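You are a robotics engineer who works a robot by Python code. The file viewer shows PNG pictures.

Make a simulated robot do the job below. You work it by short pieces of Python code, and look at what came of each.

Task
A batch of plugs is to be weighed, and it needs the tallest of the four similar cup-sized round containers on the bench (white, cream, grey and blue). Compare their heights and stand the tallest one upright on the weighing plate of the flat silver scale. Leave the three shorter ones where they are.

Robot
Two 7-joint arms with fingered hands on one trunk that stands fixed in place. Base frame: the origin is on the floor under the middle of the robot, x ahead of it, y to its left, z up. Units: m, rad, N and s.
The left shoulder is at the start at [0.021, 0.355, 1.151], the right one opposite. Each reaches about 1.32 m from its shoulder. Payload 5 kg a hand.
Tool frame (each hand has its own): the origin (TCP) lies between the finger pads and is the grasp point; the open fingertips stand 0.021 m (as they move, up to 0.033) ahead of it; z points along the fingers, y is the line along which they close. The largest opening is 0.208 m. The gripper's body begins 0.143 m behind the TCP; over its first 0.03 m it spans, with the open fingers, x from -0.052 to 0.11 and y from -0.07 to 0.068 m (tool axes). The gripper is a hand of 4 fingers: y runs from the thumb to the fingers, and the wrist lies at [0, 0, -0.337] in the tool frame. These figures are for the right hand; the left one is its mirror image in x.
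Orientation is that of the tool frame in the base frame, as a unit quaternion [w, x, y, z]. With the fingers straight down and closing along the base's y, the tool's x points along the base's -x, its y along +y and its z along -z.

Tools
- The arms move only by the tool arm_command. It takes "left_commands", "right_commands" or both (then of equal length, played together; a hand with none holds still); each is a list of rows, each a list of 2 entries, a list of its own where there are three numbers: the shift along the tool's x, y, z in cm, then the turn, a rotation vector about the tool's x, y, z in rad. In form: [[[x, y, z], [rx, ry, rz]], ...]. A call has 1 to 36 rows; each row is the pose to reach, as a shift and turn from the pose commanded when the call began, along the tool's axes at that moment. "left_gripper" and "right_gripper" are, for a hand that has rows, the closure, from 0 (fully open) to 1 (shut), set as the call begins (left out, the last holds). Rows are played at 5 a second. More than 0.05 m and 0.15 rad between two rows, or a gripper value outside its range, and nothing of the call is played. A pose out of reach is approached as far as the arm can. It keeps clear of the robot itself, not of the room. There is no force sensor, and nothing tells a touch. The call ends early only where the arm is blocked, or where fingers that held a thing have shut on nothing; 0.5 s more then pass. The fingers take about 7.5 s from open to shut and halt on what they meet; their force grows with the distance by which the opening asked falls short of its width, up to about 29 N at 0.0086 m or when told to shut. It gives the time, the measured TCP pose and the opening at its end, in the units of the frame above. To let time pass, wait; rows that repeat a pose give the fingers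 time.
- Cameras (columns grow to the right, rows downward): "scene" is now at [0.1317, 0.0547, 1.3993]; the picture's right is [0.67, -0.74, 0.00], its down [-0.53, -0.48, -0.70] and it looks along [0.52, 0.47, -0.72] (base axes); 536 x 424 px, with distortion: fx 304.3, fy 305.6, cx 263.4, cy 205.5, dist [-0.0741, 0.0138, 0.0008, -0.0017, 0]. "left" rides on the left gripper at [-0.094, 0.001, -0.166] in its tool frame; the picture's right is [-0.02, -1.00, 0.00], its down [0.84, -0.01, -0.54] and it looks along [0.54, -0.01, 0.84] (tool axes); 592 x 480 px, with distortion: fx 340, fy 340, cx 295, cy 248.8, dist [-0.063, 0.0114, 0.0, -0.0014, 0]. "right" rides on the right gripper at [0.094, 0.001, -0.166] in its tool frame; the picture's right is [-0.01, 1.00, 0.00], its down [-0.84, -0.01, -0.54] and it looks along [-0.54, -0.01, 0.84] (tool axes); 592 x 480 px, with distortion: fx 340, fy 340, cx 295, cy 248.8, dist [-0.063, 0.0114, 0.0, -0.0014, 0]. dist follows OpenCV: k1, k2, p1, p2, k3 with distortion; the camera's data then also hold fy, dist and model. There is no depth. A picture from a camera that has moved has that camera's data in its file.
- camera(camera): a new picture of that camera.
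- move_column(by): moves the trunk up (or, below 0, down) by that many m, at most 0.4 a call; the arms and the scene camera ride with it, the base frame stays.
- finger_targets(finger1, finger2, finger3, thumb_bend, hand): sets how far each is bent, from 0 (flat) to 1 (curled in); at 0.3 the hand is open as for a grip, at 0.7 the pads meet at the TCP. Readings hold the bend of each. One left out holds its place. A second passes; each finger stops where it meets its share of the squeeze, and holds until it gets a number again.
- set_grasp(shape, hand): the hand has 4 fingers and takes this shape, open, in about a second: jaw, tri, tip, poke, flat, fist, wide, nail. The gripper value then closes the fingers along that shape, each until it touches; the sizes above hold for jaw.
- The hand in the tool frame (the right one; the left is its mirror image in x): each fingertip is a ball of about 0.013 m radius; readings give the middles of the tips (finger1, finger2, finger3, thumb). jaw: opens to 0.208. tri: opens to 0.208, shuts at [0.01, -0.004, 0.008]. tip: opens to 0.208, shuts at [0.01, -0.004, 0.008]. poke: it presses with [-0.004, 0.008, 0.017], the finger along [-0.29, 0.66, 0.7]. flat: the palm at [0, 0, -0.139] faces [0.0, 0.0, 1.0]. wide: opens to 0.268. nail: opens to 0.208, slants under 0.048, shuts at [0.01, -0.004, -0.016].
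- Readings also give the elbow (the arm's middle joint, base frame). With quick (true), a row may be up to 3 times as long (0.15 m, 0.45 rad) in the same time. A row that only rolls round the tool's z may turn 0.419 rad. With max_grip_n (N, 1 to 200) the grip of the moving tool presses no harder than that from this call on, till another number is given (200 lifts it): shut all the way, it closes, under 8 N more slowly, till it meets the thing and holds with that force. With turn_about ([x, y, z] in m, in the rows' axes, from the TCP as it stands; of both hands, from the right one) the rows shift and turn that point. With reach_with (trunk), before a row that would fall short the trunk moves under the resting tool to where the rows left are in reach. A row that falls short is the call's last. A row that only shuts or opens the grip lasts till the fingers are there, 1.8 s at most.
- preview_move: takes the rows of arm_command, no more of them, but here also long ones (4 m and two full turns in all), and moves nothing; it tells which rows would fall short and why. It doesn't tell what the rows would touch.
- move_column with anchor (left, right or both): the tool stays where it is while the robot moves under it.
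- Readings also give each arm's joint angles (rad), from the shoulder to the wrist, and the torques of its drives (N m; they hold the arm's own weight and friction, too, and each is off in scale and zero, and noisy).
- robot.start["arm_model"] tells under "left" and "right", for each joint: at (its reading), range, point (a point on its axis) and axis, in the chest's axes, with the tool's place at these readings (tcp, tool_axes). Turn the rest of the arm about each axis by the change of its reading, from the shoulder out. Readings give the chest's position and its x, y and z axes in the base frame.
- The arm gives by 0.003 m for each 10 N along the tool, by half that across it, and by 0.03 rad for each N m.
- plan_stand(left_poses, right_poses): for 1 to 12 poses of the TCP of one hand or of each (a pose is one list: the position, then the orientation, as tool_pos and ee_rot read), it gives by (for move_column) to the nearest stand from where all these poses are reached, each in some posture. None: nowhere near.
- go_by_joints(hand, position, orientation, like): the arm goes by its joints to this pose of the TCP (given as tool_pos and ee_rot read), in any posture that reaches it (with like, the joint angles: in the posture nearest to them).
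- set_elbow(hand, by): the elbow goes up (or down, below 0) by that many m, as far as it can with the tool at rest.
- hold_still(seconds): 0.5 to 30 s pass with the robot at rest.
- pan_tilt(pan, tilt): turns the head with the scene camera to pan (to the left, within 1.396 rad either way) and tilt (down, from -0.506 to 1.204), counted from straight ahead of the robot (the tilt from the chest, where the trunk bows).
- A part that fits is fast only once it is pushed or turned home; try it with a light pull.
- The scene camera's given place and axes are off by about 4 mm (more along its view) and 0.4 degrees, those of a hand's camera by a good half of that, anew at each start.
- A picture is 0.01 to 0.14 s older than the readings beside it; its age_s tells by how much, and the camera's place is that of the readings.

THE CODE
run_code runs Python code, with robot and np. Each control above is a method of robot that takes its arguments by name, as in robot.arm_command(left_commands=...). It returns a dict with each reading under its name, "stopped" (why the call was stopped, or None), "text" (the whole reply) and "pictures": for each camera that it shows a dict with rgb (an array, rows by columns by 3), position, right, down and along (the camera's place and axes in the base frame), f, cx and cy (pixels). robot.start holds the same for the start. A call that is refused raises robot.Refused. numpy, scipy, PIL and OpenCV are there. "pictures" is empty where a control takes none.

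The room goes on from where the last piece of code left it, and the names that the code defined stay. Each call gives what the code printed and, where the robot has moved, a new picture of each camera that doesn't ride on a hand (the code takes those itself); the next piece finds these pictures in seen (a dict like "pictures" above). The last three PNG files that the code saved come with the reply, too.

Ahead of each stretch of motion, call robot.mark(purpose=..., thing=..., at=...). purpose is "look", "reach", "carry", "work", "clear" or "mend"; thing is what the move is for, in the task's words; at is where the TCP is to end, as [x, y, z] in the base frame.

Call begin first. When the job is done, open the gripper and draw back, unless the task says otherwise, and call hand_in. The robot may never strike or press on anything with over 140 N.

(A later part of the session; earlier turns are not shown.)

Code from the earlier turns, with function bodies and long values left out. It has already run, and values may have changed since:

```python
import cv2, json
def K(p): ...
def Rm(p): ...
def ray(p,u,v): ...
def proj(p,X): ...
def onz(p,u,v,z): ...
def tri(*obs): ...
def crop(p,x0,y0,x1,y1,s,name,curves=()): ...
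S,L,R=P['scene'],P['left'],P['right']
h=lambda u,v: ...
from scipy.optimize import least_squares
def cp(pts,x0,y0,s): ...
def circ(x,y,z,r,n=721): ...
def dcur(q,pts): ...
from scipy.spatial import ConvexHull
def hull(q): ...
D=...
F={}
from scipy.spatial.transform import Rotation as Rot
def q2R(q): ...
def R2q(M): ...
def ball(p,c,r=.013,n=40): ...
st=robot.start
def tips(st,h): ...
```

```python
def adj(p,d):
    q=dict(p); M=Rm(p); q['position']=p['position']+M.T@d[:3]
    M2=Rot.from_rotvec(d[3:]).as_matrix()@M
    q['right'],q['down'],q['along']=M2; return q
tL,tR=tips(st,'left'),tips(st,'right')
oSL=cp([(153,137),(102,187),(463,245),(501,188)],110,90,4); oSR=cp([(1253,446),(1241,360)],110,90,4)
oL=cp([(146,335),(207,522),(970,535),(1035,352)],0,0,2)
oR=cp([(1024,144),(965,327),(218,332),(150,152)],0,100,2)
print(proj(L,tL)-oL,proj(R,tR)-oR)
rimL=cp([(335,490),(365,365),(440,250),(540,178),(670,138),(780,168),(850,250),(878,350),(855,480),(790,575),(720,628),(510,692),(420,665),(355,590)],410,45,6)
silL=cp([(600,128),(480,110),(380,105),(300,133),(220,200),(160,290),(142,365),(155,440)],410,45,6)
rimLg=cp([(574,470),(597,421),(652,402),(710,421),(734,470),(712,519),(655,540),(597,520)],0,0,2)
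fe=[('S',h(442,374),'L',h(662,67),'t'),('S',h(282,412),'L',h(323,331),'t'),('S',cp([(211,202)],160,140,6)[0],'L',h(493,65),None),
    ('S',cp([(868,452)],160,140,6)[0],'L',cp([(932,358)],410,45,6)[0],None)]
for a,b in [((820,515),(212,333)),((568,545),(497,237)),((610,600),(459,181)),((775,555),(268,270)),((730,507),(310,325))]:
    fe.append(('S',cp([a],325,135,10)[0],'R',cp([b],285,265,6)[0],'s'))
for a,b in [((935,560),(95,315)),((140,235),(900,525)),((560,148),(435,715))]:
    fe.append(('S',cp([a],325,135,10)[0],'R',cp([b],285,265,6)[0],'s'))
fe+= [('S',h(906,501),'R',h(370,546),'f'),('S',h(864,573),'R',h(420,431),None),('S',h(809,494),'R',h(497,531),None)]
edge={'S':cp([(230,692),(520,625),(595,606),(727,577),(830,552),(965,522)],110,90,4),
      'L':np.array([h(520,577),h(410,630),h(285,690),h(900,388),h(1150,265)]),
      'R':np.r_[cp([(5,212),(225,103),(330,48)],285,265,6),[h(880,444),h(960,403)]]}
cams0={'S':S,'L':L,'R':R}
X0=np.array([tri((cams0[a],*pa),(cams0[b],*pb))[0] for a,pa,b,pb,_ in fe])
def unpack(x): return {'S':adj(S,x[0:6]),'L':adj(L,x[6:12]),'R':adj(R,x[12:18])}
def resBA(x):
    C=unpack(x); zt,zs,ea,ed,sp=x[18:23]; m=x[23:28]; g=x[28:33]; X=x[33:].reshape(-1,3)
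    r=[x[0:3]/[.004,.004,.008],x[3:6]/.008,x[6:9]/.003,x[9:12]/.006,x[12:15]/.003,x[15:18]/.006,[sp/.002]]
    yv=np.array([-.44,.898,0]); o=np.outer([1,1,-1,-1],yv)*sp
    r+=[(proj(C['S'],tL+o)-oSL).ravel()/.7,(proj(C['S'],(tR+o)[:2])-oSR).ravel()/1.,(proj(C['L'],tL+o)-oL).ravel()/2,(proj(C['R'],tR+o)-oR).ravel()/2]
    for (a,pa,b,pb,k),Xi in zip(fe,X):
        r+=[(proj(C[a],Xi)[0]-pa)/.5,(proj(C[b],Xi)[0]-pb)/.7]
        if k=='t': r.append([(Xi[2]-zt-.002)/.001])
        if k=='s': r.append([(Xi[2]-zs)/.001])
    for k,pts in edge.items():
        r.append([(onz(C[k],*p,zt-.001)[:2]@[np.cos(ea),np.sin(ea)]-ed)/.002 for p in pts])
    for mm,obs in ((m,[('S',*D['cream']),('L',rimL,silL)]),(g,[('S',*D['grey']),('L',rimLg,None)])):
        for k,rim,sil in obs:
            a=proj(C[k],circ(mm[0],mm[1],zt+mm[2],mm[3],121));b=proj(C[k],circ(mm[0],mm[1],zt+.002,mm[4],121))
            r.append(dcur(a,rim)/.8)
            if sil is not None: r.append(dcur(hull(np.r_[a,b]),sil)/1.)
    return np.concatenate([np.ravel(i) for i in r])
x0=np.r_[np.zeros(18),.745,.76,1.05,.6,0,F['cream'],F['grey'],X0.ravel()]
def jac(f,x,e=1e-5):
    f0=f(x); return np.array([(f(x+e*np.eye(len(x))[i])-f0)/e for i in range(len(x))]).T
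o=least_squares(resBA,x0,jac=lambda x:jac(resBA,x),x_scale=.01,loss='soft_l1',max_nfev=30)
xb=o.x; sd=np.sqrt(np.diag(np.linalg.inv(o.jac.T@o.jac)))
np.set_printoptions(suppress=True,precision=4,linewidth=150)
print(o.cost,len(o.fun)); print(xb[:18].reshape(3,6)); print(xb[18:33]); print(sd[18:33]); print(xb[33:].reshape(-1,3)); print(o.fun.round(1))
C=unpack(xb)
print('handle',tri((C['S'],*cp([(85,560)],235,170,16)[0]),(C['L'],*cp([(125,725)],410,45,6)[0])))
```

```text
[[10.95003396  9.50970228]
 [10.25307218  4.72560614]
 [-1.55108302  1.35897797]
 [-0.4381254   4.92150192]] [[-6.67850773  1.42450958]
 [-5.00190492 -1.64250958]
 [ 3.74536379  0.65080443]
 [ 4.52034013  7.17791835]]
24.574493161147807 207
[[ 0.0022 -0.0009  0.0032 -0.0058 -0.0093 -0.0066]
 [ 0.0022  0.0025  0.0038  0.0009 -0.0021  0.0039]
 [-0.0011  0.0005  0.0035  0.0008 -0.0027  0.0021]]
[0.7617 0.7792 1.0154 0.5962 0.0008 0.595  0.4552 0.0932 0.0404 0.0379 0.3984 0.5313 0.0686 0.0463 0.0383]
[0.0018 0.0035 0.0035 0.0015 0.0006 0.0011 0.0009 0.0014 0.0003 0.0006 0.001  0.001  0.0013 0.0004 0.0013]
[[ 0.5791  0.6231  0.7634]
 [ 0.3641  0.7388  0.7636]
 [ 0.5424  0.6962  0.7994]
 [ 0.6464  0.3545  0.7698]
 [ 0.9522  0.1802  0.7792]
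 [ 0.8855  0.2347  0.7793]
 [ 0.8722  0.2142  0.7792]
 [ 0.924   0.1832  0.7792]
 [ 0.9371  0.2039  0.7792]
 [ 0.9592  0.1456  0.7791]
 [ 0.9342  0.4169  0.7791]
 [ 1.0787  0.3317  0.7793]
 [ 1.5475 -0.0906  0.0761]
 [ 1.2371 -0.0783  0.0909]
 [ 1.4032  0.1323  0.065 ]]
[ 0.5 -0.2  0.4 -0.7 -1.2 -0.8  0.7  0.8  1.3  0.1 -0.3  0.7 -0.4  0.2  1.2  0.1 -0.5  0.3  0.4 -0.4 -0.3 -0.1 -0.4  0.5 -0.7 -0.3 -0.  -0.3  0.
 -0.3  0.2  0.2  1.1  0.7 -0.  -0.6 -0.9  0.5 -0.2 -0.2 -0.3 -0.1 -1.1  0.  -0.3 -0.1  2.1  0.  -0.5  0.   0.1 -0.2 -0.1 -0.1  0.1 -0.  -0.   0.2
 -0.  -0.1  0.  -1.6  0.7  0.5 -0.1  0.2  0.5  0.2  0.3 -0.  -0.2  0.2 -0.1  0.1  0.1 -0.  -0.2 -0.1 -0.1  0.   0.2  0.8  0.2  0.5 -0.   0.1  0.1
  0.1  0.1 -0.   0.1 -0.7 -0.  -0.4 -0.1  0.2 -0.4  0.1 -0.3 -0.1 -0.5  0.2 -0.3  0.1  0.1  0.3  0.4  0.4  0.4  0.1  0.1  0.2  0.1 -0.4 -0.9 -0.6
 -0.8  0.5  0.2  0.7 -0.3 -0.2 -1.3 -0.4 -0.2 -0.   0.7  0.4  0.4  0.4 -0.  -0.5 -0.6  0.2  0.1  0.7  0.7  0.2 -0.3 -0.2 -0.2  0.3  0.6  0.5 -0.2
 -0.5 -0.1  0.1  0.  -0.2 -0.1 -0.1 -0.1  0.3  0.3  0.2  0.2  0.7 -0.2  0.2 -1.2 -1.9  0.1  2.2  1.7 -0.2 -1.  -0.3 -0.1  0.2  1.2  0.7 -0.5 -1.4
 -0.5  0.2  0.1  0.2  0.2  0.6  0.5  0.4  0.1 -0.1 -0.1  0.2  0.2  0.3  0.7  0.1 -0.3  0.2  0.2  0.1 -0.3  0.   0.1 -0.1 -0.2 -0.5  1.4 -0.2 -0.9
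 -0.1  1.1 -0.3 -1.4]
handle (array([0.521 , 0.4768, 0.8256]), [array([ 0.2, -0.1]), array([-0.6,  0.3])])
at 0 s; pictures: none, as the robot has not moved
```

```python
def Rdown(deg):
    a=np.radians(deg); y=np.array([np.cos(a),np.sin(a),0]); z=np.array([0,0,-1.]); return np.c_[np.cross(y,z),y,z]
cur=[np.array(st['left_tool_pos']),q2R(st['left_ee_rot'])]
def rows(poses):
    p0,R0=cur
    return [[(R0.T@(np.array(p)-p0)*100).tolist(),Rot.from_matrix(R0.T@M).as_rotvec().tolist()] for p,M in poses]
G=Rdown(74)
way=[([.595,.455,.92],G),([.595,.455,.83],G),([.60,.45,.95],G),([.955,.294,.95],G),([.955,.294,.845],G),([.955,.294,.97],G)]
print(robot.preview_move(left_commands=rows(way))['text'])
```

```text
left hand would fall short: row 4, 5, 6 (row 4: joint 1, 2 at its end (1 is at the shoulder); short by 0.135 m and 0.0 rad; another posture of the arm reaches the last pose; with reach_with the robot looks for a place from which the rows are in reach)
left fingertips at the last pose, as now bent (base frame): [[1.015, 0.398, 0.962], [0.959, 0.414, 0.962], [0.894, 0.189, 0.962], [0.95, 0.173, 0.962]]
at 0 s; pictures: scene
```

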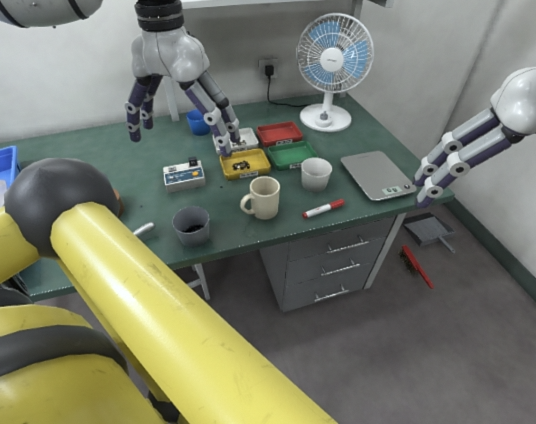

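```python
AM=st['arm_model']['left']; rng=np.array(AM['range'])
def FK(q,s=st):
    Rr=np.eye(3);t=np.zeros(3);pts=[]
    for i in range(7):
        p=np.array(AM['point'][i]);a=np.array(AM['axis'][i]);a/=np.linalg.norm(a)
        pts.append(Rr@p+t)
        Ri=Rot.from_rotvec(a*(q[i]-AM['at'][i])).as_matrix()
        t=t+Rr@(p-Ri@p);Rr=Rr@Ri
    A=np.array(s['chest axes']).T;c=np.array(s['chest position'])
    return c+A@(Rr@AM['tcp']+t),A@Rr@np.array(AM['tool_axes']).T,c+np.array(pts)@A.T
q0=np.array(st['left_joint angles']); print(FK(q0)[:2])
def IK(p,M,qi,ez):
    def f(q):
        a,b,c=FK(q); return np.r_[a-p,.3*Rot.from_matrix(b@M.T).as_rotvec(),.05*(c[3,2]-ez)]
    o=least_squares(f,np.clip(qi,rng[:,0]+.01,rng[:,1]-.01),bounds=(rng[:,0],rng[:,1])); return o.x,np.abs(o.fun[:6]).max()
pre=np.array([.595,.455,.95])
sol={}
for ez in (1.0,1.05,1.1,1.15,1.2,1.25,1.3):
    q,e=IK(pre,G,[1.0,1.1,-1.,1.8,-1.2,1.6,-1.2],ez); sol[ez]=q
    path=[FK(q0+(q-q0)*s) for s in np.linspace(0,1,11)]
    dev=max(np.linalg.norm(a[0]-(cur[0]+(pre-cur[0])*s)) for a,s in zip(path,np.linspace(0,1,11)))
    print(ez,q.round(2),round(e,4),'dev',round(dev,3),'mid',path[5][0].round(3),'elbow',path[-1][2][3].round(2))
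    for p in ([.595,.455,.83],[.9,.31,.95],[.95,.29,.95],[.95,.29,.845]):
        q,e=IK(np.array(p),G,q,ez); print('    ',q.round(2),round(e,4))
print(robot.plan_stand(left_poses=[list(p)+R2q(M) for p,M in way])['text'])
```

```text
(array([0.4813, 0.6131, 1.0038]), array([[-0.8982, -0.4398,  0.0009],
       [-0.4398,  0.8982, -0.0007],
       [-0.0005, -0.0011, -1.    ]]))
1.0 [ 1.28  1.02 -0.91  1.99 -1.55  2.01 -0.93] 0.0002 dev 0.104 mid [0.494 0.611 0.923] elbow [0.31 0.77 1.09]
     [ 0.96  0.99 -0.77  2.03 -1.75  1.95 -0.98] 0.0
     [ 1.43  0.35 -0.9   1.03 -2.04  2.01 -1.32] 0.0003
     [ 1.44  0.15 -0.66  0.74 -2.38  2.01 -1.52] 0.0004
     [ 1.24  0.03 -0.26  0.8  -2.86  2.01 -1.67] 0.0001
1.05 [ 1.28  1.02 -0.91  1.99 -1.55  2.01 -0.93] 0.0001 dev 0.104 mid [0.494 0.611 0.923] elbow [0.31 0.77 1.09]
     [ 1.13  1.06 -0.99  2.03 -1.68  1.83 -0.96] 0.0
     [ 1.43  0.35 -0.9   1.03 -2.04  2.01 -1.32] 0.0002
     [ 1.44  0.15 -0.66  0.74 -2.38  2.01 -1.52] 0.0002
     [ 1.32  0.18 -0.71  0.8  -2.36  1.91 -1.49] 0.0
1.1 [ 1.32  1.03 -0.97  1.99 -1.53  1.98 -0.93] 0.0 dev 0.102 mid [0.495 0.609 0.923] elbow [0.31 0.78 1.1 ]
     [ 1.33  1.11 -1.24  2.03 -1.62  1.72 -0.95] 0.0
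     [ 1.43  0.35 -0.9   1.03 -2.04  2.01 -1.32] 0.0
     [ 1.44  0.15 -0.66  0.74 -2.38  2.01 -1.52] 0.0
     [ 1.44  0.28 -1.11  0.8  -1.97  1.78 -1.4 ] 0.0
1.15 [ 1.52  1.08 -1.22  1.99 -1.47  1.86 -0.94] 0.0 dev 0.097 mid [0.499 0.598 0.921] elbow [0.29 0.79 1.15]
     [ 1.56  1.13 -1.52  2.03 -1.56  1.61 -0.95] 0.0
     [ 1.54  0.41 -1.17  1.03 -1.81  1.88 -1.27] 0.0
     [ 1.53  0.23 -1.01  0.74 -2.03  1.9  -1.43] 0.0
     [ 1.56  0.31 -1.45  0.8  -1.66  1.65 -1.36] 0.0
1.2 [ 1.75  1.11 -1.51  1.99 -1.4   1.74 -0.95] 0.0 dev 0.09 mid [0.503 0.583 0.916] elbow [0.28 0.79 1.2 ]
     [ 1.8   1.12 -1.81  2.03 -1.5   1.5  -0.96] 0.0
     [ 1.67  0.44 -1.44  1.03 -1.59  1.76 -1.26] 0.0
     [ 1.66  0.28 -1.4   0.74 -1.66  1.76 -1.39] 0.0
     [ 1.69  0.31 -1.79  0.8  -1.36  1.52 -1.37] 0.0
1.25 [ 1.99  1.1  -1.79  1.99 -1.34  1.63 -0.97] 0.0 dev 0.083 mid [0.51  0.561 0.91 ] elbow [0.27 0.79 1.25]
     [ 2.02  1.08 -2.08  2.03 -1.43  1.38 -0.97] 0.0
     [ 1.79  0.44 -1.71  1.03 -1.38  1.63 -1.27] 0.0
     [ 1.79  0.28 -1.77  0.74 -1.33  1.63 -1.4 ] 0.0
     [ 1.81  0.26 -2.15  0.8  -1.04  1.39 -1.42] 0.0
1.3 [ 2.2   1.06 -2.06  1.99 -1.27  1.52 -1.  ] 0.0 dev 0.078 mid [0.517 0.532 0.904] elbow [0.26 0.78 1.3 ]
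     [ 2.19  1.02 -2.31  2.03 -1.37  1.27 -0.99] 0.0
     [ 1.92  0.4  -1.99  1.03 -1.16  1.51 -1.31] 0.0
     [ 1.92  0.23 -2.17  0.74 -0.97  1.5  -1.46] 0.0
     [ 1.93  0.14 -2.57  0.8  -0.62  1.26 -1.54] 0.0
by: None
at 0 s; pictures: scene
```

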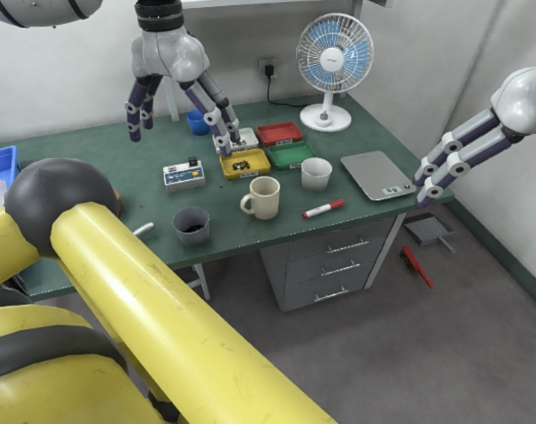

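```python
for p,M in way+[([.94,.29,.845],G),([.94,.29,.91],G),([.93,.29,.93],G),([.88,.32,.95],G),([.595,.455,.98],G)]:
    print(p,robot.plan_stand(left_poses=[list(p)+R2q(M)])['text'].strip())
for zz in (.95,.98,1.0):
  for ez in (1.2,1.25):
    pre=np.array([.595,.455,zz]); q,e=IK(pre,G,sol[1.2],ez)
    print(zz,ez,q.round(2))
    for s in np.linspace(0,1,9):
        a,b,c=FK(q0+(q-q0)*s); t=a+np.array(st['left_fingertips'])@b.T
        print('   ',a.round(3),'tilt',np.degrees(np.arccos(-b[2,2])).round(1),'lowest tip',(t[t[:,2].argmin()]-[0,0,.013]).round(3),'elbow',c[3].round(2))
```

```text
[0.595, 0.455, 0.92] by: 0.0
[0.595, 0.455, 0.83] by: 0.0
[0.6, 0.45, 0.95] by: 0.0
[0.955, 0.294, 0.95] by: None
[0.955, 0.294, 0.845] by: None
[0.955, 0.294, 0.97] by: None
[0.94, 0.29, 0.845] by: 0.0
[0.94, 0.29, 0.91] by: 0.0
[0.93, 0.29, 0.93] by: 0.0
[0.88, 0.32, 0.95] by: 0.0
[0.595, 0.455, 0.98] by: 0.0
0.95 1.2 [ 1.75  1.11 -1.51  1.99 -1.4   1.74 -0.95]
code9:10: RuntimeWarning: invalid value encountered in arccos
  print('   ',a.round(3),'tilt',np.degrees(np.arccos(-b[2,2])).round(1),'lowest tip',(t[t[:,2].argmin()]-[0,0,.013]).round(3),'elbow',c[3].round(2))
    [0.481 0.613 1.004] tilt nan lowest tip [0.403 0.705 0.982] elbow [0.07 0.84 1.31]
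    [0.471 0.636 0.983] tilt 4.1 lowest tip [0.445 0.752 0.954] elbow [0.04 0.85 1.27]
    [0.472 0.636 0.957] tilt 8.3 lowest tip [0.449 0.752 0.919] elbow [0.03 0.86 1.21]
    [0.484 0.617 0.933] tilt 11.9 lowest tip [0.469 0.732 0.888] elbow [0.05 0.87 1.17]
    [0.503 0.583 0.916] tilt 14.1 lowest tip [0.501 0.698 0.867] elbow [0.09 0.86 1.13]
    [0.527 0.543 0.91 ] tilt 14.3 lowest tip [0.54  0.657 0.86 ] elbow [0.13 0.85 1.12]
    [0.552 0.503 0.914] tilt 12.1 lowest tip [0.581 0.616 0.868] elbow [0.19 0.84 1.12]
    [0.574 0.472 0.927] tilt 7.3 lowest tip [0.562 0.59  0.891] elbow [0.24 0.82 1.15]
    [0.595 0.455 0.95 ] tilt nan lowest tip [0.599 0.575 0.929] elbow [0.28 0.79 1.2 ]
0.95 1.25 [ 1.99  1.1  -1.79  1.99 -1.34  1.63 -0.97]
    [0.481 0.613 1.004] tilt nan lowest tip [0.403 0.705 0.982] elbow [0.07 0.84 1.31]
    [0.471 0.634 0.98 ] tilt 5.1 lowest tip [0.444 0.75  0.949] elbow [0.04 0.85 1.26]
    [0.474 0.629 0.952] tilt 10.2 lowest tip [0.45  0.744 0.91 ] elbow [0.03 0.86 1.21]
    [0.488 0.602 0.926] tilt 14.5 lowest tip [0.474 0.716 0.876] elbow [0.05 0.87 1.16]
    [0.51  0.561 0.91 ] tilt 17.0 lowest tip [0.509 0.674 0.855] elbow [0.09 0.86 1.13]
    [0.534 0.516 0.906] tilt 17.0 lowest tip [0.55  0.628 0.85 ] elbow [0.14 0.85 1.13]
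    [0.557 0.478 0.911] tilt 14.1 lowest tip [0.59  0.588 0.862] elbow [0.2  0.84 1.14]
    [0.577 0.455 0.926] tilt 8.3 lowest tip [0.568 0.573 0.888] elbow [0.24 0.82 1.19]
    [0.595 0.455 0.95 ] tilt nan lowest tip [0.599 0.575 0.929] elbow [0.27 0.79 1.25]
0.98 1.2 [ 1.74  1.09 -1.43  1.97 -1.38  1.81 -0.95]
    [0.481 0.613 1.004] tilt nan lowest tip [0.403 0.705 0.982] elbow [0.07 0.84 1.31]
    [0.471 0.636 0.987] tilt 4.1 lowest tip [0.444 0.753 0.957] elbow [0.04 0.85 1.26]
    [0.472 0.637 0.964] tilt 8.4 lowest tip [0.448 0.752 0.926] elbow [0.04 0.86 1.21]
    [0.483 0.618 0.943] tilt 12.0 lowest tip [0.468 0.734 0.898] elbow [0.05 0.87 1.17]
    [0.503 0.586 0.93 ] tilt 14.2 lowest tip [0.5   0.701 0.88 ] elbow [0.09 0.86 1.13]
    [0.527 0.547 0.927] tilt 14.4 lowest tip [0.54  0.661 0.876] elbow [0.14 0.85 1.12]
    [0.552 0.508 0.935] tilt 12.2 lowest tip [0.582 0.62  0.889] elbow [0.19 0.84 1.12]
    [0.575 0.475 0.952] tilt 7.3 lowest tip [0.563 0.593 0.917] elbow [0.24 0.82 1.15]
    [0.595 0.455 0.98 ] tilt nan lowest tip [0.599 0.575 0.959] elbow [0.28 0.79 1.2 ]
0.98 1.25 [ 1.97  1.09 -1.72  1.97 -1.32  1.69 -0.97]
    [0.481 0.613 1.004] tilt nan lowest tip [0.403 0.705 0.982] elbow [0.07 0.84 1.31]
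    [0.471 0.635 0.984] tilt 5.0 lowest tip [0.444 0.751 0.953] elbow [0.04 0.85 1.26]
    [0.473 0.63  0.959] tilt 10.1 lowest tip [0.45  0.745 0.917] elbow [0.03 0.86 1.21]
    [0.487 0.605 0.937] tilt 14.4 lowest tip [0.473 0.719 0.887] elbow [0.05 0.87 1.16]
    [0.509 0.566 0.924] tilt 16.9 lowest tip [0.509 0.679 0.869] elbow [0.09 0.86 1.13]
    [0.534 0.523 0.923] tilt 16.9 lowest tip [0.55  0.635 0.868] elbow [0.14 0.85 1.13]
    [0.557 0.484 0.932] tilt 14.1 lowest tip [0.59  0.594 0.883] elbow [0.2  0.84 1.14]
    [0.577 0.459 0.951] tilt 8.3 lowest tip [0.568 0.577 0.913] elbow [0.24 0.81 1.19]
    [0.595 0.455 0.98 ] tilt nan lowest tip [0.599 0.575 0.959] elbow [0.27 0.79 1.25]
1.0 1.2 [ 1.73  1.08 -1.37  1.95 -1.37  1.85 -0.94]
    [0.481 0.613 1.004] tilt nan lowest tip [0.403 0.705 0.982] elbow [0.07 0.84 1.31]
    [0.471 0.636 0.989] tilt 4.2 lowest tip [0.444 0.753 0.959] elbow [0.04 0.85 1.26]
    [0.472 0.637 0.968] tilt 8.4 lowest tip [0.448 0.753 0.93 ] elbow [0.04 0.86 1.21]
    [0.483 0.62  0.95 ] tilt 12.0 lowest tip [0.468 0.735 0.904] elbow [0.05 0.87 1.16]
    [0.503 0.589 0.939] tilt 14.2 lowest tip [0.5   0.703 0.888] elbow [0.09 0.86 1.13]
    [0.527 0.55  0.938] tilt 14.4 lowest tip [0.54  0.664 0.887] elbow [0.14 0.85 1.11]
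    [0.552 0.511 0.948] tilt 12.2 lowest tip [0.582 0.623 0.902] elbow [0.2  0.83 1.12]
    [0.575 0.477 0.969] tilt 7.4 lowest tip [0.563 0.595 0.933] elbow [0.25 0.81 1.15]
    [0.595 0.455 1.   ] tilt nan lowest tip [0.599 0.575 0.979] elbow [0.29 0.79 1.2 ]
1.0 1.25 [ 1.96  1.09 -1.66  1.95 -1.31  1.74 -0.97]
    [0.481 0.613 1.004] tilt nan lowest tip [0.403 0.705 0.982] elbow [0.07 0.84 1.31]
    [0.471 0.635 0.986] tilt 5.0 lowest tip [0.444 0.751 0.955] elbow [0.04 0.85 1.26]
    [0.473 0.631 0.963] tilt 10.1 lowest tip [0.449 0.746 0.922] elbow [0.03 0.86 1.21]
    [0.487 0.607 0.944] tilt 14.4 lowest tip [0.473 0.721 0.893] elbow [0.05 0.87 1.16]
    [0.509 0.57  0.933] tilt 16.9 lowest tip [0.508 0.683 0.878] elbow [0.09 0.86 1.13]
    [0.534 0.527 0.934] tilt 16.9 lowest tip [0.549 0.639 0.879] elbow [0.15 0.85 1.13]
    [0.557 0.488 0.946] tilt 14.1 lowest tip [0.59  0.598 0.897] elbow [0.2  0.83 1.14]
    [0.578 0.462 0.968] tilt 8.3 lowest tip [0.568 0.58  0.93 ] elbow [0.24 0.81 1.19]
    [0.595 0.455 1.   ] tilt nan lowest tip [0.599 0.575 0.979] elbow [0.27 0.79 1.25]
at 0 s; pictures: scene
```

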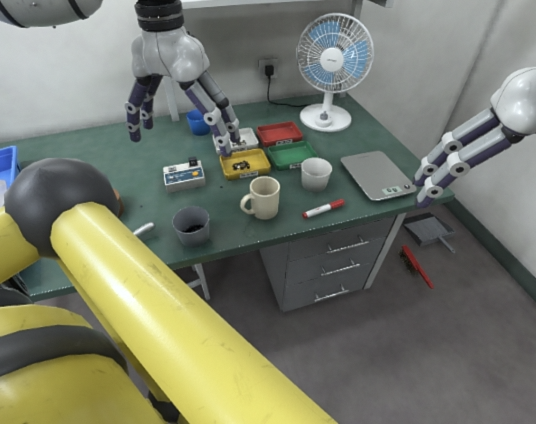

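```python
def Rt(deg,t):
    a=np.radians(deg);t=np.radians(t); y=np.array([np.cos(a),np.sin(a),0]); out=np.array([np.sin(a),-np.cos(a),0])
    z=out*np.sin(t)+np.array([0,0,-np.cos(t)]); return np.c_[np.cross(y,z),y,z]
G=Rt(74,12); grasp=np.array([.595,.455,.83]); pre=grasp-.16*G[:,2]
print(pre)
for p in [pre,grasp,[.955,.294,.95],[.955,.294,.845],[.97,.3,.845],[.93,.3,1.0]]:
    print(p,robot.plan_stand(left_poses=[list(map(float,p))+R2q(G)])['text'].strip())
qpre,e=IK(pre,G,sol[1.2],1.18);print(qpre,e)
for s in np.linspace(0,1,9):
    a,b,c=FK(q0+(qpre-q0)*s); t=a+np.array(st['left_fingertips'])@b.T
    print('   ',a.round(3),'lowest tip',(t[t[:,2].argmin()]-[0,0,.013]).round(3),'elbow',c[3].round(2))
q=qpre
for p in (grasp,[.62,.45,.95],[.9,.31,.95],[.955,.294,.845]):
    q,e=IK(np.array(p),G,q,1.18); print(q.round(2),round(e,4))
b=onz(C['S'],*h(42,340),.762); d=ray(C['S'],*h(33,292)); s=np.linalg.norm((b-C['S']['position'])[:2])/np.linalg.norm(d[:2]); print('bin',b,C['S']['position']+s*d)
```

```text
[0.563  0.4642 0.9865]
[0.563  0.4642 0.9865] by: 0.0
[0.595 0.455 0.83 ] by: 0.0
[0.955, 0.294, 0.95] by: 0.0
[0.955, 0.294, 0.845] by: 0.0
[0.97, 0.3, 0.845] by: 0.0
[0.93, 0.3, 1.0] by: 0.0
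[ 1.679   1.2659 -1.3091  2.1842 -1.461   1.6807 -0.9191] 2.8041458599581404e-09
    [0.481 0.613 1.004] lowest tip [0.403 0.705 0.982] elbow [0.07 0.84 1.31]
    [0.471 0.631 0.992] lowest tip [0.394 0.722 0.964] elbow [0.04 0.85 1.28]
    [0.47  0.631 0.976] lowest tip [0.397 0.725 0.942] elbow [0.03 0.86 1.23]
    [0.477 0.617 0.962] lowest tip [0.411 0.714 0.922] elbow [0.03 0.86 1.19]
    [0.491 0.591 0.952] lowest tip [0.436 0.694 0.908] elbow [0.06 0.87 1.16]
    [0.509 0.558 0.949] lowest tip [0.467 0.666 0.903] elbow [0.09 0.86 1.14]
    [0.529 0.523 0.955] lowest tip [0.502 0.636 0.911] elbow [0.13 0.85 1.14]
    [0.547 0.49  0.968] lowest tip [0.537 0.608 0.929] elbow [0.17 0.84 1.15]
    [0.563 0.464 0.987] lowest tip [0.569 0.584 0.959] elbow [0.21 0.83 1.18]
[ 1.76  1.25 -1.76  2.18 -1.66  1.36 -0.91] 0.0
[ 1.68  1.18 -1.41  2.09 -1.53  1.6  -0.94] 0.0
[ 1.62  0.59 -1.39  1.31 -1.67  1.6  -1.13] 0.0
[ 1.64  0.49 -1.65  1.13 -1.57  1.36 -1.21] 0.0
bin [0.1777 1.216  0.762 ] [0.2068 1.2146 0.8469]
at 0 s; pictures: scene
```

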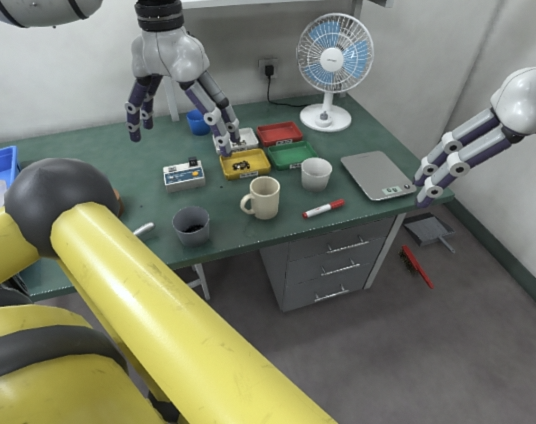

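```python
robot.mark(purpose="reach",thing="cream container (the tallest)",at=pre.tolist())
r=robot.go_by_joints(hand='left',position=pre.tolist(),orientation=[float(v) for v in R2q(G)],like=qpre.tolist())
print(r['text']); r1=r
cur[:]=[pre.copy(),G]
L1=robot.camera(camera='left')['pictures']['left']; S1=robot.camera(camera='scene')['pictures']['scene']
L1a=adj(L1,xb[6:12]); S1a=adj(S1,xb[:6]); m=xb[23:28]; zt=xb[18]
crop(L1a,0,0,592,480,2,'a.png',[circ(m[0],m[1],zt+m[2],m[3],50),circ(m[0],m[1],zt,m[4],30)])
crop(S1a,110,40,470,290,3,'b.png',[ball(S1a,c,n=16) for c in tips(r,'left')])
way=[(grasp,G),([.61,.45,.95],G),([.93,.30,.95],G),([.955,.294,.845],G),([.925,.303,.99],G)]
print(robot.preview_move(left_commands=rows(way))['text'])
```

```text
time: 7.5
left_tool_pos: [0.5632, 0.4638, 0.9865]
left_ee_rot: [0.103, 0.138, 0.985, -0.016]
left_width: 0.2079
left_shape: jaw
left_bend: [0.3, 0.3, 0.3, 0.3]
left_fingertips: [[-0.0289, 0.1169, 0.0077], [0.0297, 0.1168, 0.0082], [0.0293, -0.1163, 0.0075], [-0.0295, -0.1171, 0.0076]]
left_joint angles: [1.635, 1.26, -1.258, 2.182, -1.466, 1.696, -0.916]
left_joint torques: [37.09, -0.38, 23.07, -3.5, -0.77, -0.84, -0.27]
left_elbow: [0.2063, 0.8282, 1.174]
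right_tool_pos: [0.6735, -0.0009, 1.0446]
right_ee_rot: [0.0, -0.226, 0.974, 0.0]
right_width: 0.2079
right_shape: jaw
right_bend: [0.3, 0.3, 0.3, 0.3]
right_fingertips: [[0.0299, 0.1163, 0.0087], [-0.0286, 0.1163, 0.0084], [-0.029, -0.1166, 0.0091], [0.0283, -0.1174, 0.0078]]
right_joint angles: [1.96, 0.223, -1.634, 1.463, -1.199, 1.635, 2.356]
right_joint torques: [63.92, 6.39, 26.67, -12.21, 0.21, 0.38, 1.02]
right_elbow: [0.4917, -0.4324, 1.3356]
trunk travel left (down, up): [-0.529, 0.092]
chest position: [0.0005, -0.0001, 1.1507]
chest axes: [[1.0, 0.0, -0.0025], [0.0, 1.0, 0.0], [0.0025, 0.0, 1.0]]
head pan, tilt: [0.735, 0.798]
every row is in reach
left fingertips at the last pose, as now bent (base frame): [[0.986, 0.407, 0.988], [0.932, 0.423, 0.976], [0.867, 0.198, 0.976], [0.922, 0.182, 0.988]]
at 7 s; pictures: scene, a.png, b.png
```

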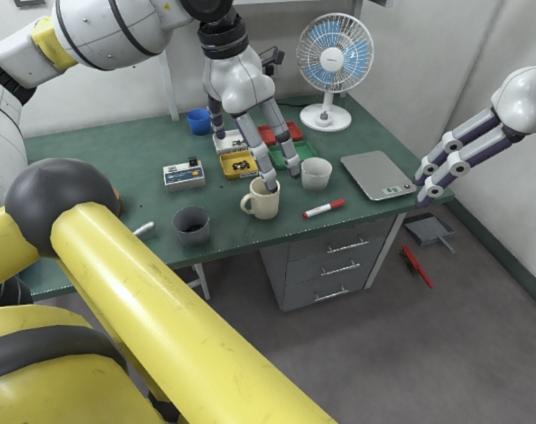

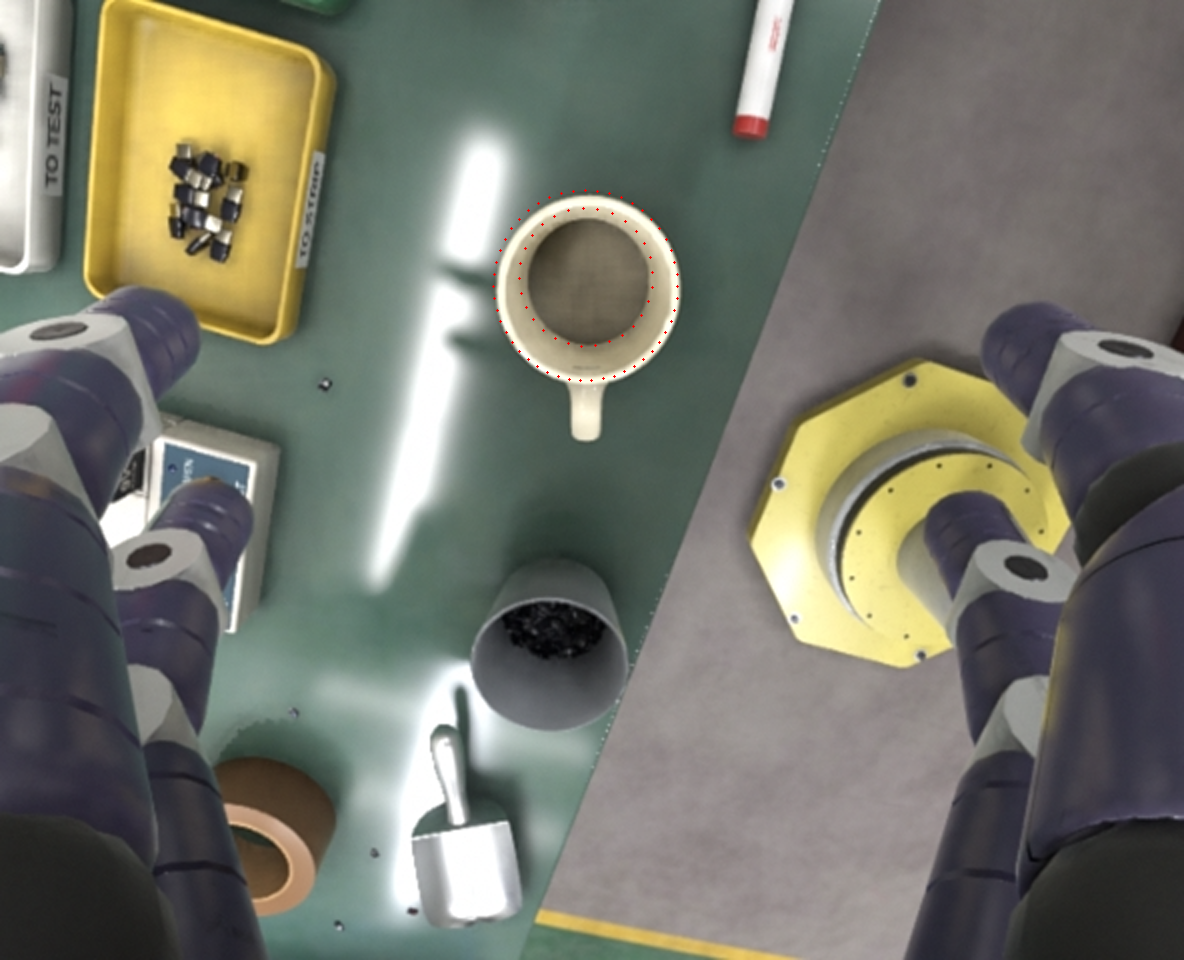

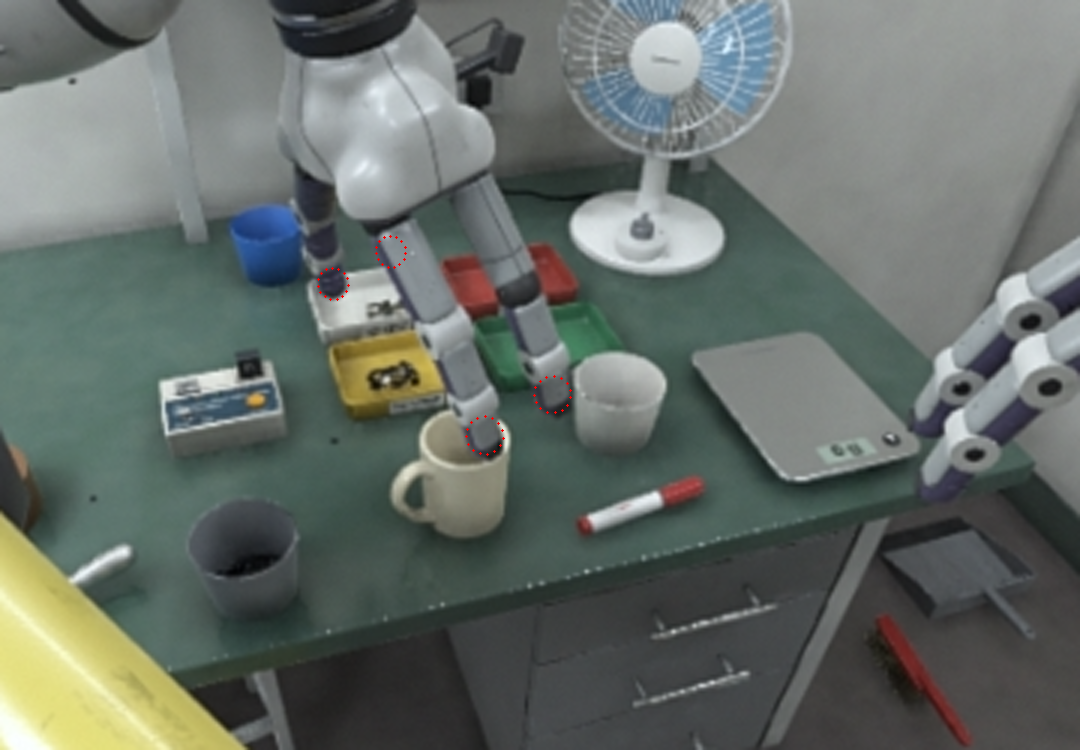

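```python
for k,(rim,sil) in D.items():
    c=onz(C['S'],*rim.mean(0),zt+.08)
    def res(x):
        a=proj(C['S'],circ(x[0],x[1],zt+x[2],x[3]));b=proj(C['S'],circ(x[0],x[1],zt,x[4]))
        return np.r_[dcur(a,rim),dcur(hull(np.r_[a,b]),sil)]
    o=least_squares(res,[c[0],c[1],.08,.04,.035],x_scale=.01,diff_step=1e-4); F[k]=o.x; print(k,o.x)
b=F['blue']
crop(S1a,175,98,225,143,18,'a.png',[circ(b[0],b[1],zt+b[2],b[3],80),circ(b[0],b[1],zt,b[4],80)])
print(onz(L1a,*h(588.5,289.5),zt+m[2]))
print(tri((C['L'],*h(662,67)),(L1a,*h(325,384))),tri((C['L'],*h(323,331)),(L1a,*h(294,712))))
```

```text
cream [0.5966 0.4572 0.0911 0.041  0.0381]
white [0.784  0.4145 0.0689 0.0477 0.0384]
grey [0.3993 0.5333 0.0665 0.0469 0.0386]
blue [0.7523 0.925  0.0698 0.0475 0.0351]
[0.5944 0.4539 0.8549]
(array([0.5781, 0.6226, 0.7607]), [array([-0.3,  1.3]), array([-0.6, -0.8])]) (array([0.3603, 0.7394, 0.76  ]), [array([-0.2,  1.5]), array([-0.6, -1.1])])
at 7 s; pictures: a.png
```

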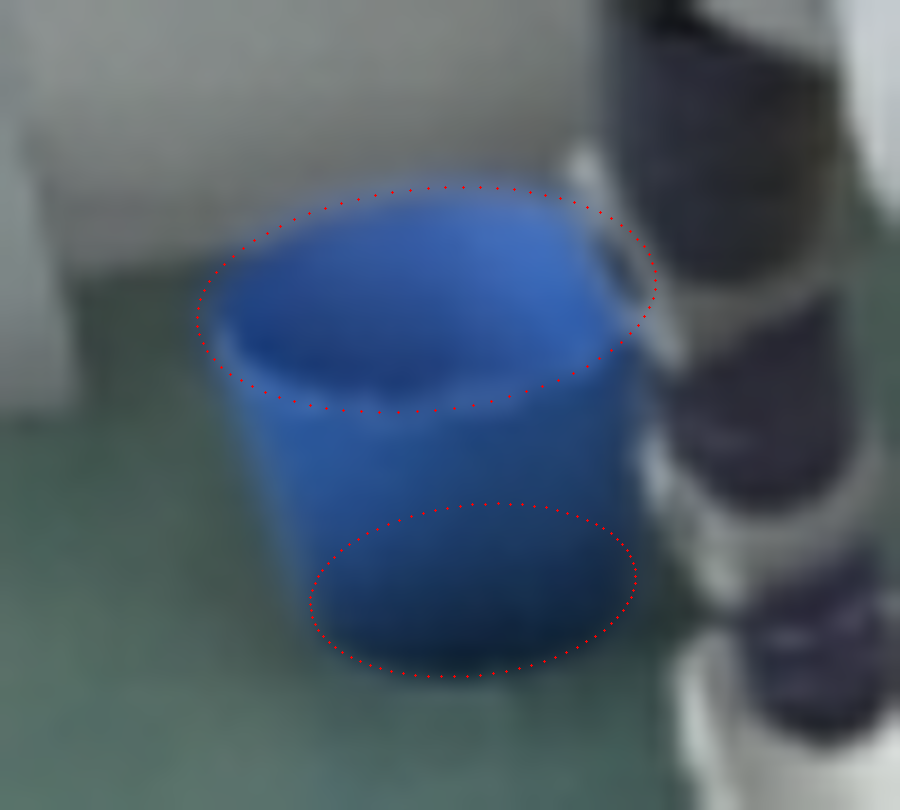

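```python
def ease(n): 
    t=np.arange(1,n+1)/n; return t*t*(3-2*t)
def play(pts,M=None,**kw):
    M=cur[1] if M is None else M
    r=robot.arm_command(left_commands=rows([(p,M) for p in pts]),**kw)
    cur[:]=[np.array(pts[-1],float),M]
    print('stopped',r['stopped'],*[(k,r[k]) for k in ('time','left_tool_pos','left_ee_rot','left_width','left_bend','left_fingertips','left_joint angles','left_joint torques')],sep='\n')
    return r
def shots():
    l=adj(robot.camera(camera='left')['pictures']['left'],xb[6:12]); s=adj(robot.camera(camera='scene')['pictures']['scene'],xb[:6]); rr=adj(robot.camera(camera='right')['pictures']['right'],xb[12:18])
    return l,s,rr
grasp=np.array([.591,.455,.832])
robot.mark(purpose="reach",thing="cream container (the tallest)",at=grasp.tolist())
r2=play([pre+(grasp-pre)*s for s in ease(12)],left_gripper=0.42,max_grip_n=20)
L2,S2,R2=shots()
crop(L2,0,0,592,480,2,'a.png',[circ(.5944,.4539,zt+m[2],m[3],50)])
crop(S2,190,110,350,250,6,'b.png',[ball(S2,c,n=16) for c in tips(r2,'left')])
print(tips(r2,'left'),tips(r2,'left').mean(0))
```

```text
stopped
None
('time', 10.2)
('left_tool_pos', [0.5913, 0.4545, 0.8319])
('left_ee_rot', [0.102, 0.138, 0.985, -0.016])
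('left_width', 0.1217)
('left_bend', [0.47, 0.47, 0.47, 0.47])
('left_fingertips', [[-0.0292, 0.073, 0.0098], [0.029, 0.073, 0.0087], [0.0287, -0.0731, 0.009], [-0.0292, -0.0741, 0.0095]])
('left_joint angles', [1.403, 1.25, -1.361, 2.183, -1.71, 1.475, -0.918])
('left_joint torques', [39.09, 6.87, 24.35, 1.02, -0.51, -1.0, -0.3])
[[0.6408 0.5163 0.8281]
 [0.5858 0.532  0.8172]
 [0.5459 0.3914 0.8174]
 [0.6003 0.3748 0.8288]] [0.5932 0.4536 0.8229]
at 10 s; pictures: scene, a.png, b.png
```

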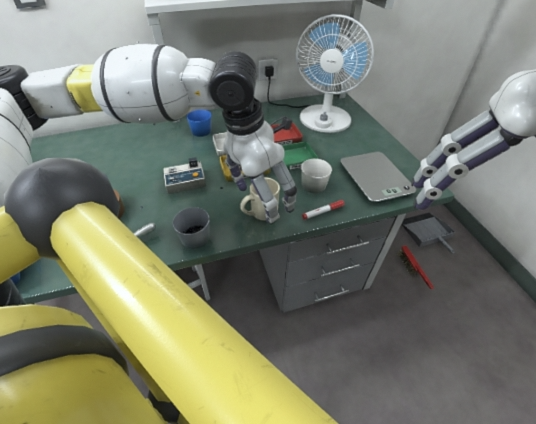

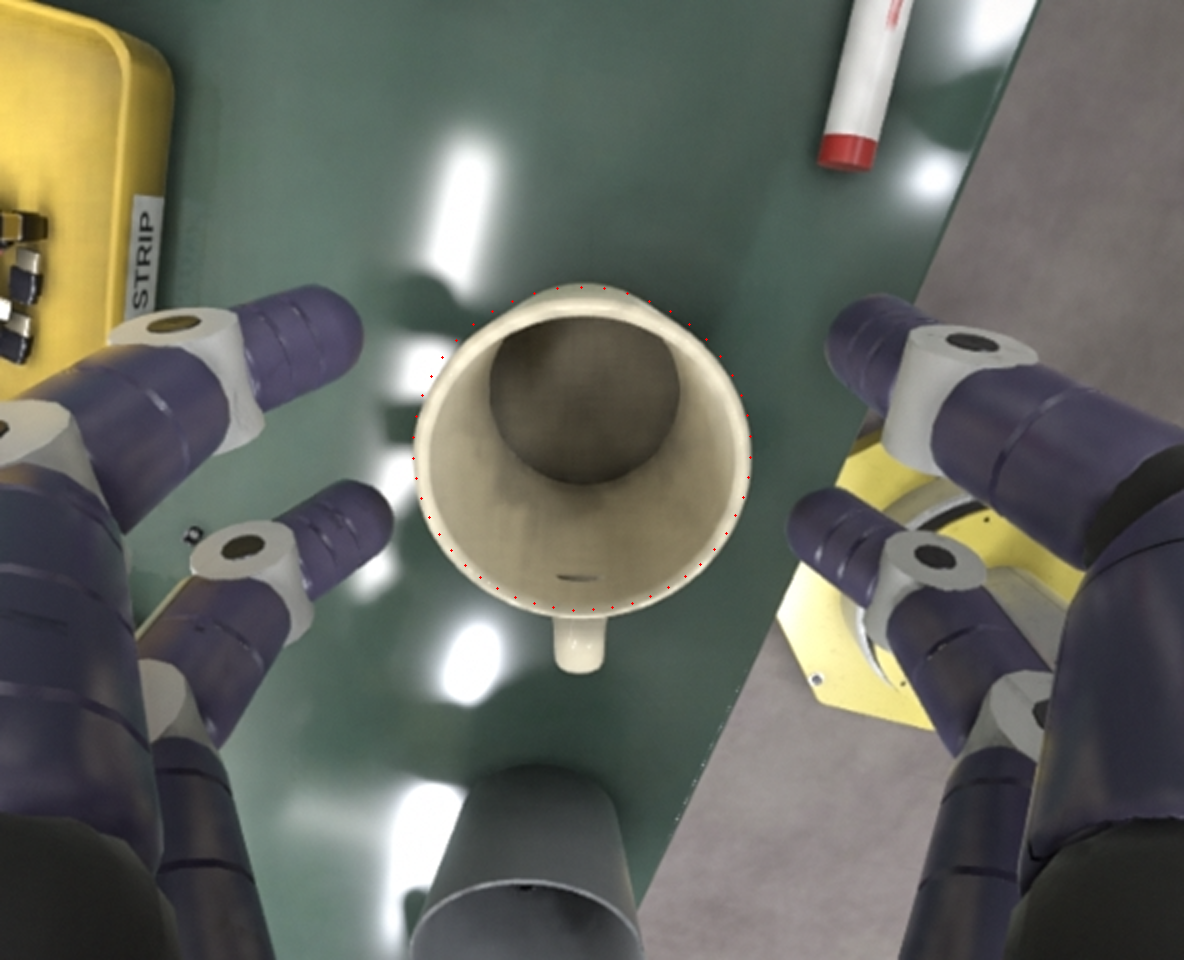

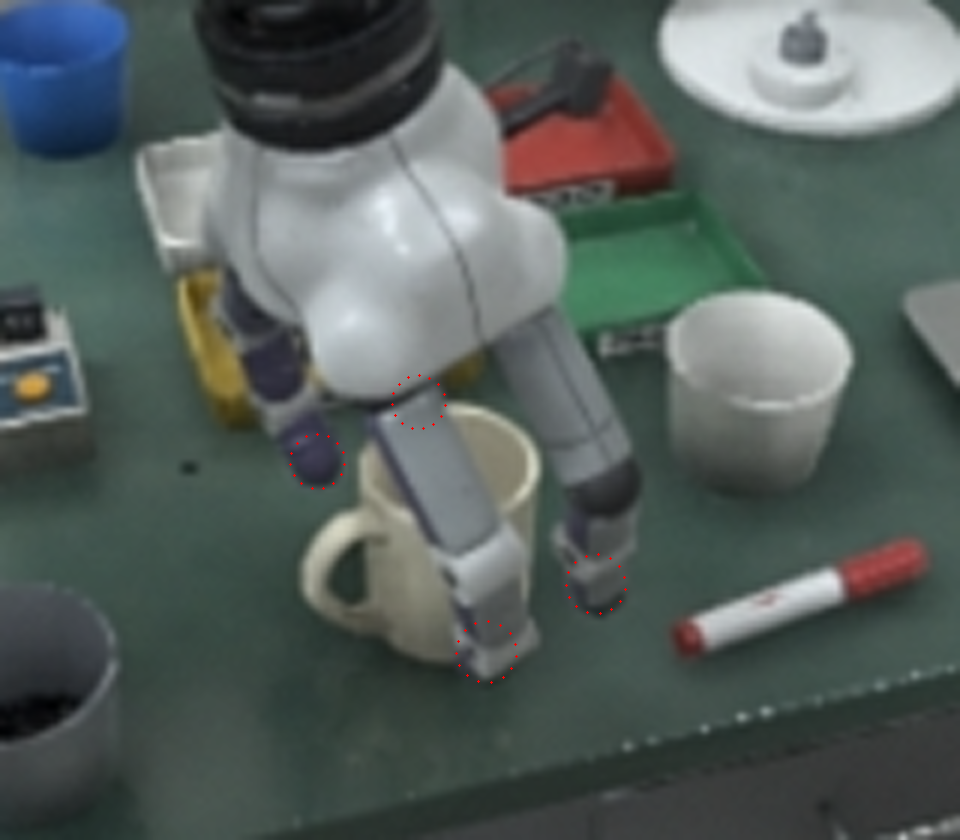

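```python
r3=play([grasp]*3,left_gripper=1.0,max_grip_n=20)
L3,S3,R3=shots()
rr=robot.camera(camera='left'); print(rr['text'][:900])
crop(L3,0,0,592,480,2,'a.png')
crop(S3,190,110,350,250,6,'b.png')
```

```text
stopped
None
('time', 13.9)
('left_tool_pos', [0.5912, 0.4547, 0.8318])
('left_ee_rot', [0.103, 0.139, 0.985, -0.016])
('left_width', 0.0526)
('left_bend', [0.59, 0.6, 0.61, 0.6])
('left_fingertips', [[-0.0288, 0.0422, 0.0076], [0.0295, 0.0402, 0.008], [0.0289, -0.0373, 0.0084], [-0.0303, -0.0385, 0.0078]])
('left_joint angles', [1.401, 1.251, -1.361, 2.185, -1.712, 1.473, -0.918])
('left_joint torques', [40.59, 7.21, 25.53, 0.0, -0.51, -0.99, -0.44])
taken
at 14 s; pictures: scene, a.png, b.png
```

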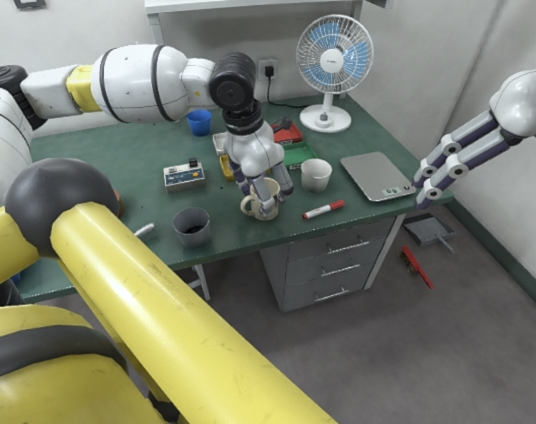

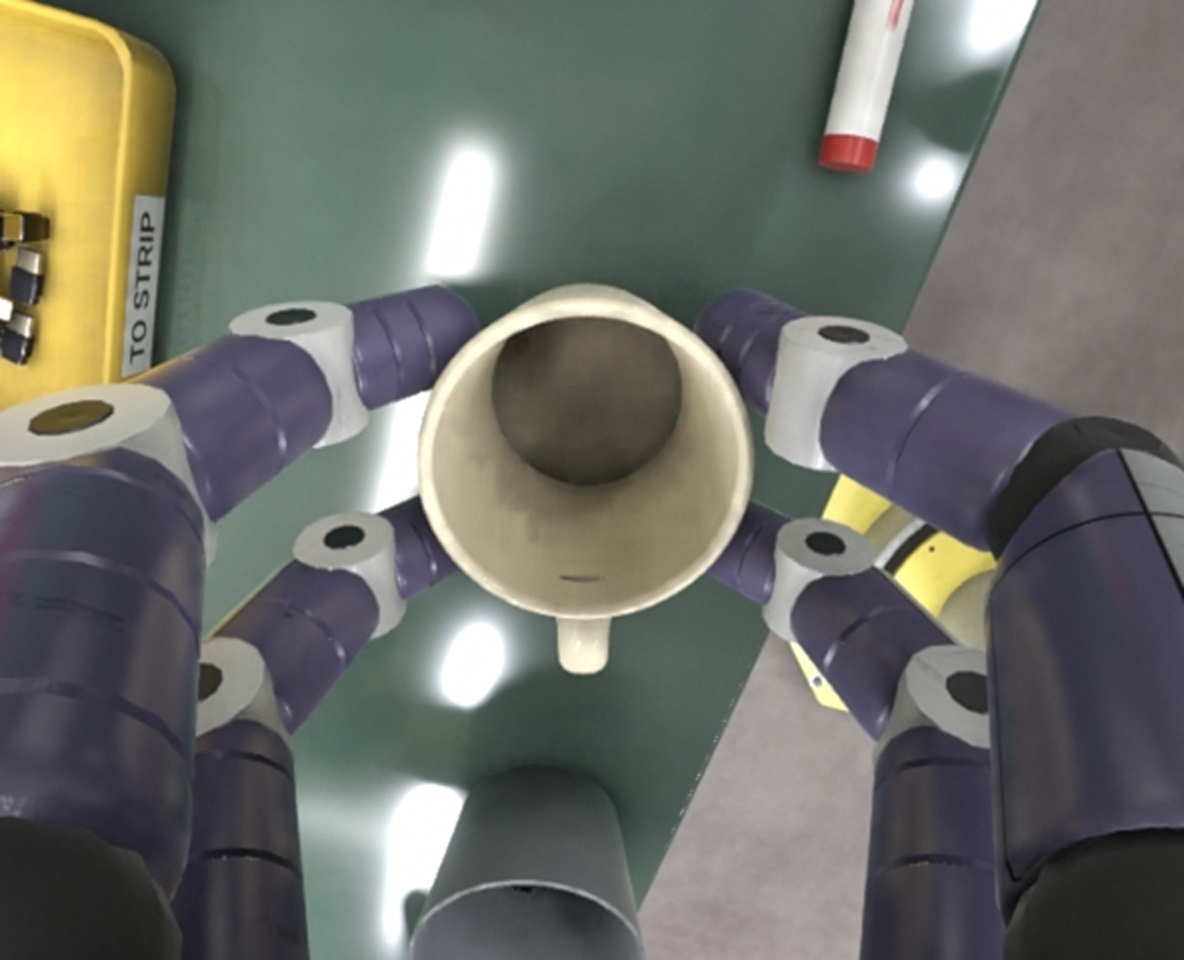

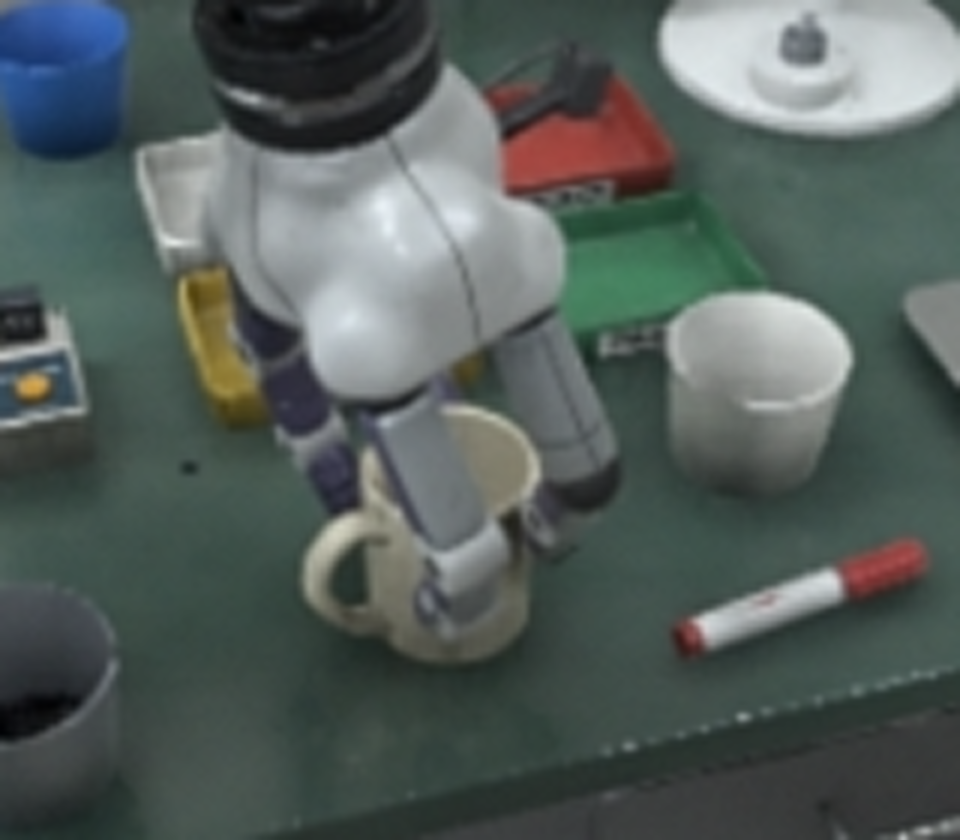

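```python
place=np.array([.953,.294,.849])
robot.mark(purpose="carry",thing="cream container (the tallest)",at=place.tolist())
def bez(cps,s):
    p=[np.array(c,float) for c in cps]
    while len(p)>1: p=[a+(b-a)*s for a,b in zip(p[:-1],p[1:])]
    return p[0]
up=np.array([.63,.437,.94])
r4=play([bez([grasp,grasp+[0,0,.085],up],s) for s in ease(8)])
L4,S4,R4=shots()
crop(L4,0,0,592,480,2,'a.png')
crop(S4,210,80,370,220,6,'b.png')
```

```text
stopped
None
('time', 16.7)
('left_tool_pos', [0.6286, 0.4359, 0.9392])
('left_ee_rot', [0.103, 0.138, 0.985, -0.016])
('left_width', 0.0512)
('left_bend', [0.58, 0.63, 0.64, 0.6])
('left_fingertips', [[-0.0289, 0.0445, 0.0085], [0.0293, 0.0319, 0.0064], [0.0292, -0.028, 0.0059], [-0.0308, -0.0406, 0.0088]])
('left_joint angles', [1.545, 1.145, -1.286, 2.075, -1.581, 1.635, -0.923])
('left_joint torques', [45.4, 1.9, 24.72, -2.85, -0.65, -0.74, -0.53])
at 17 s; pictures: scene, a.png, b.png
```

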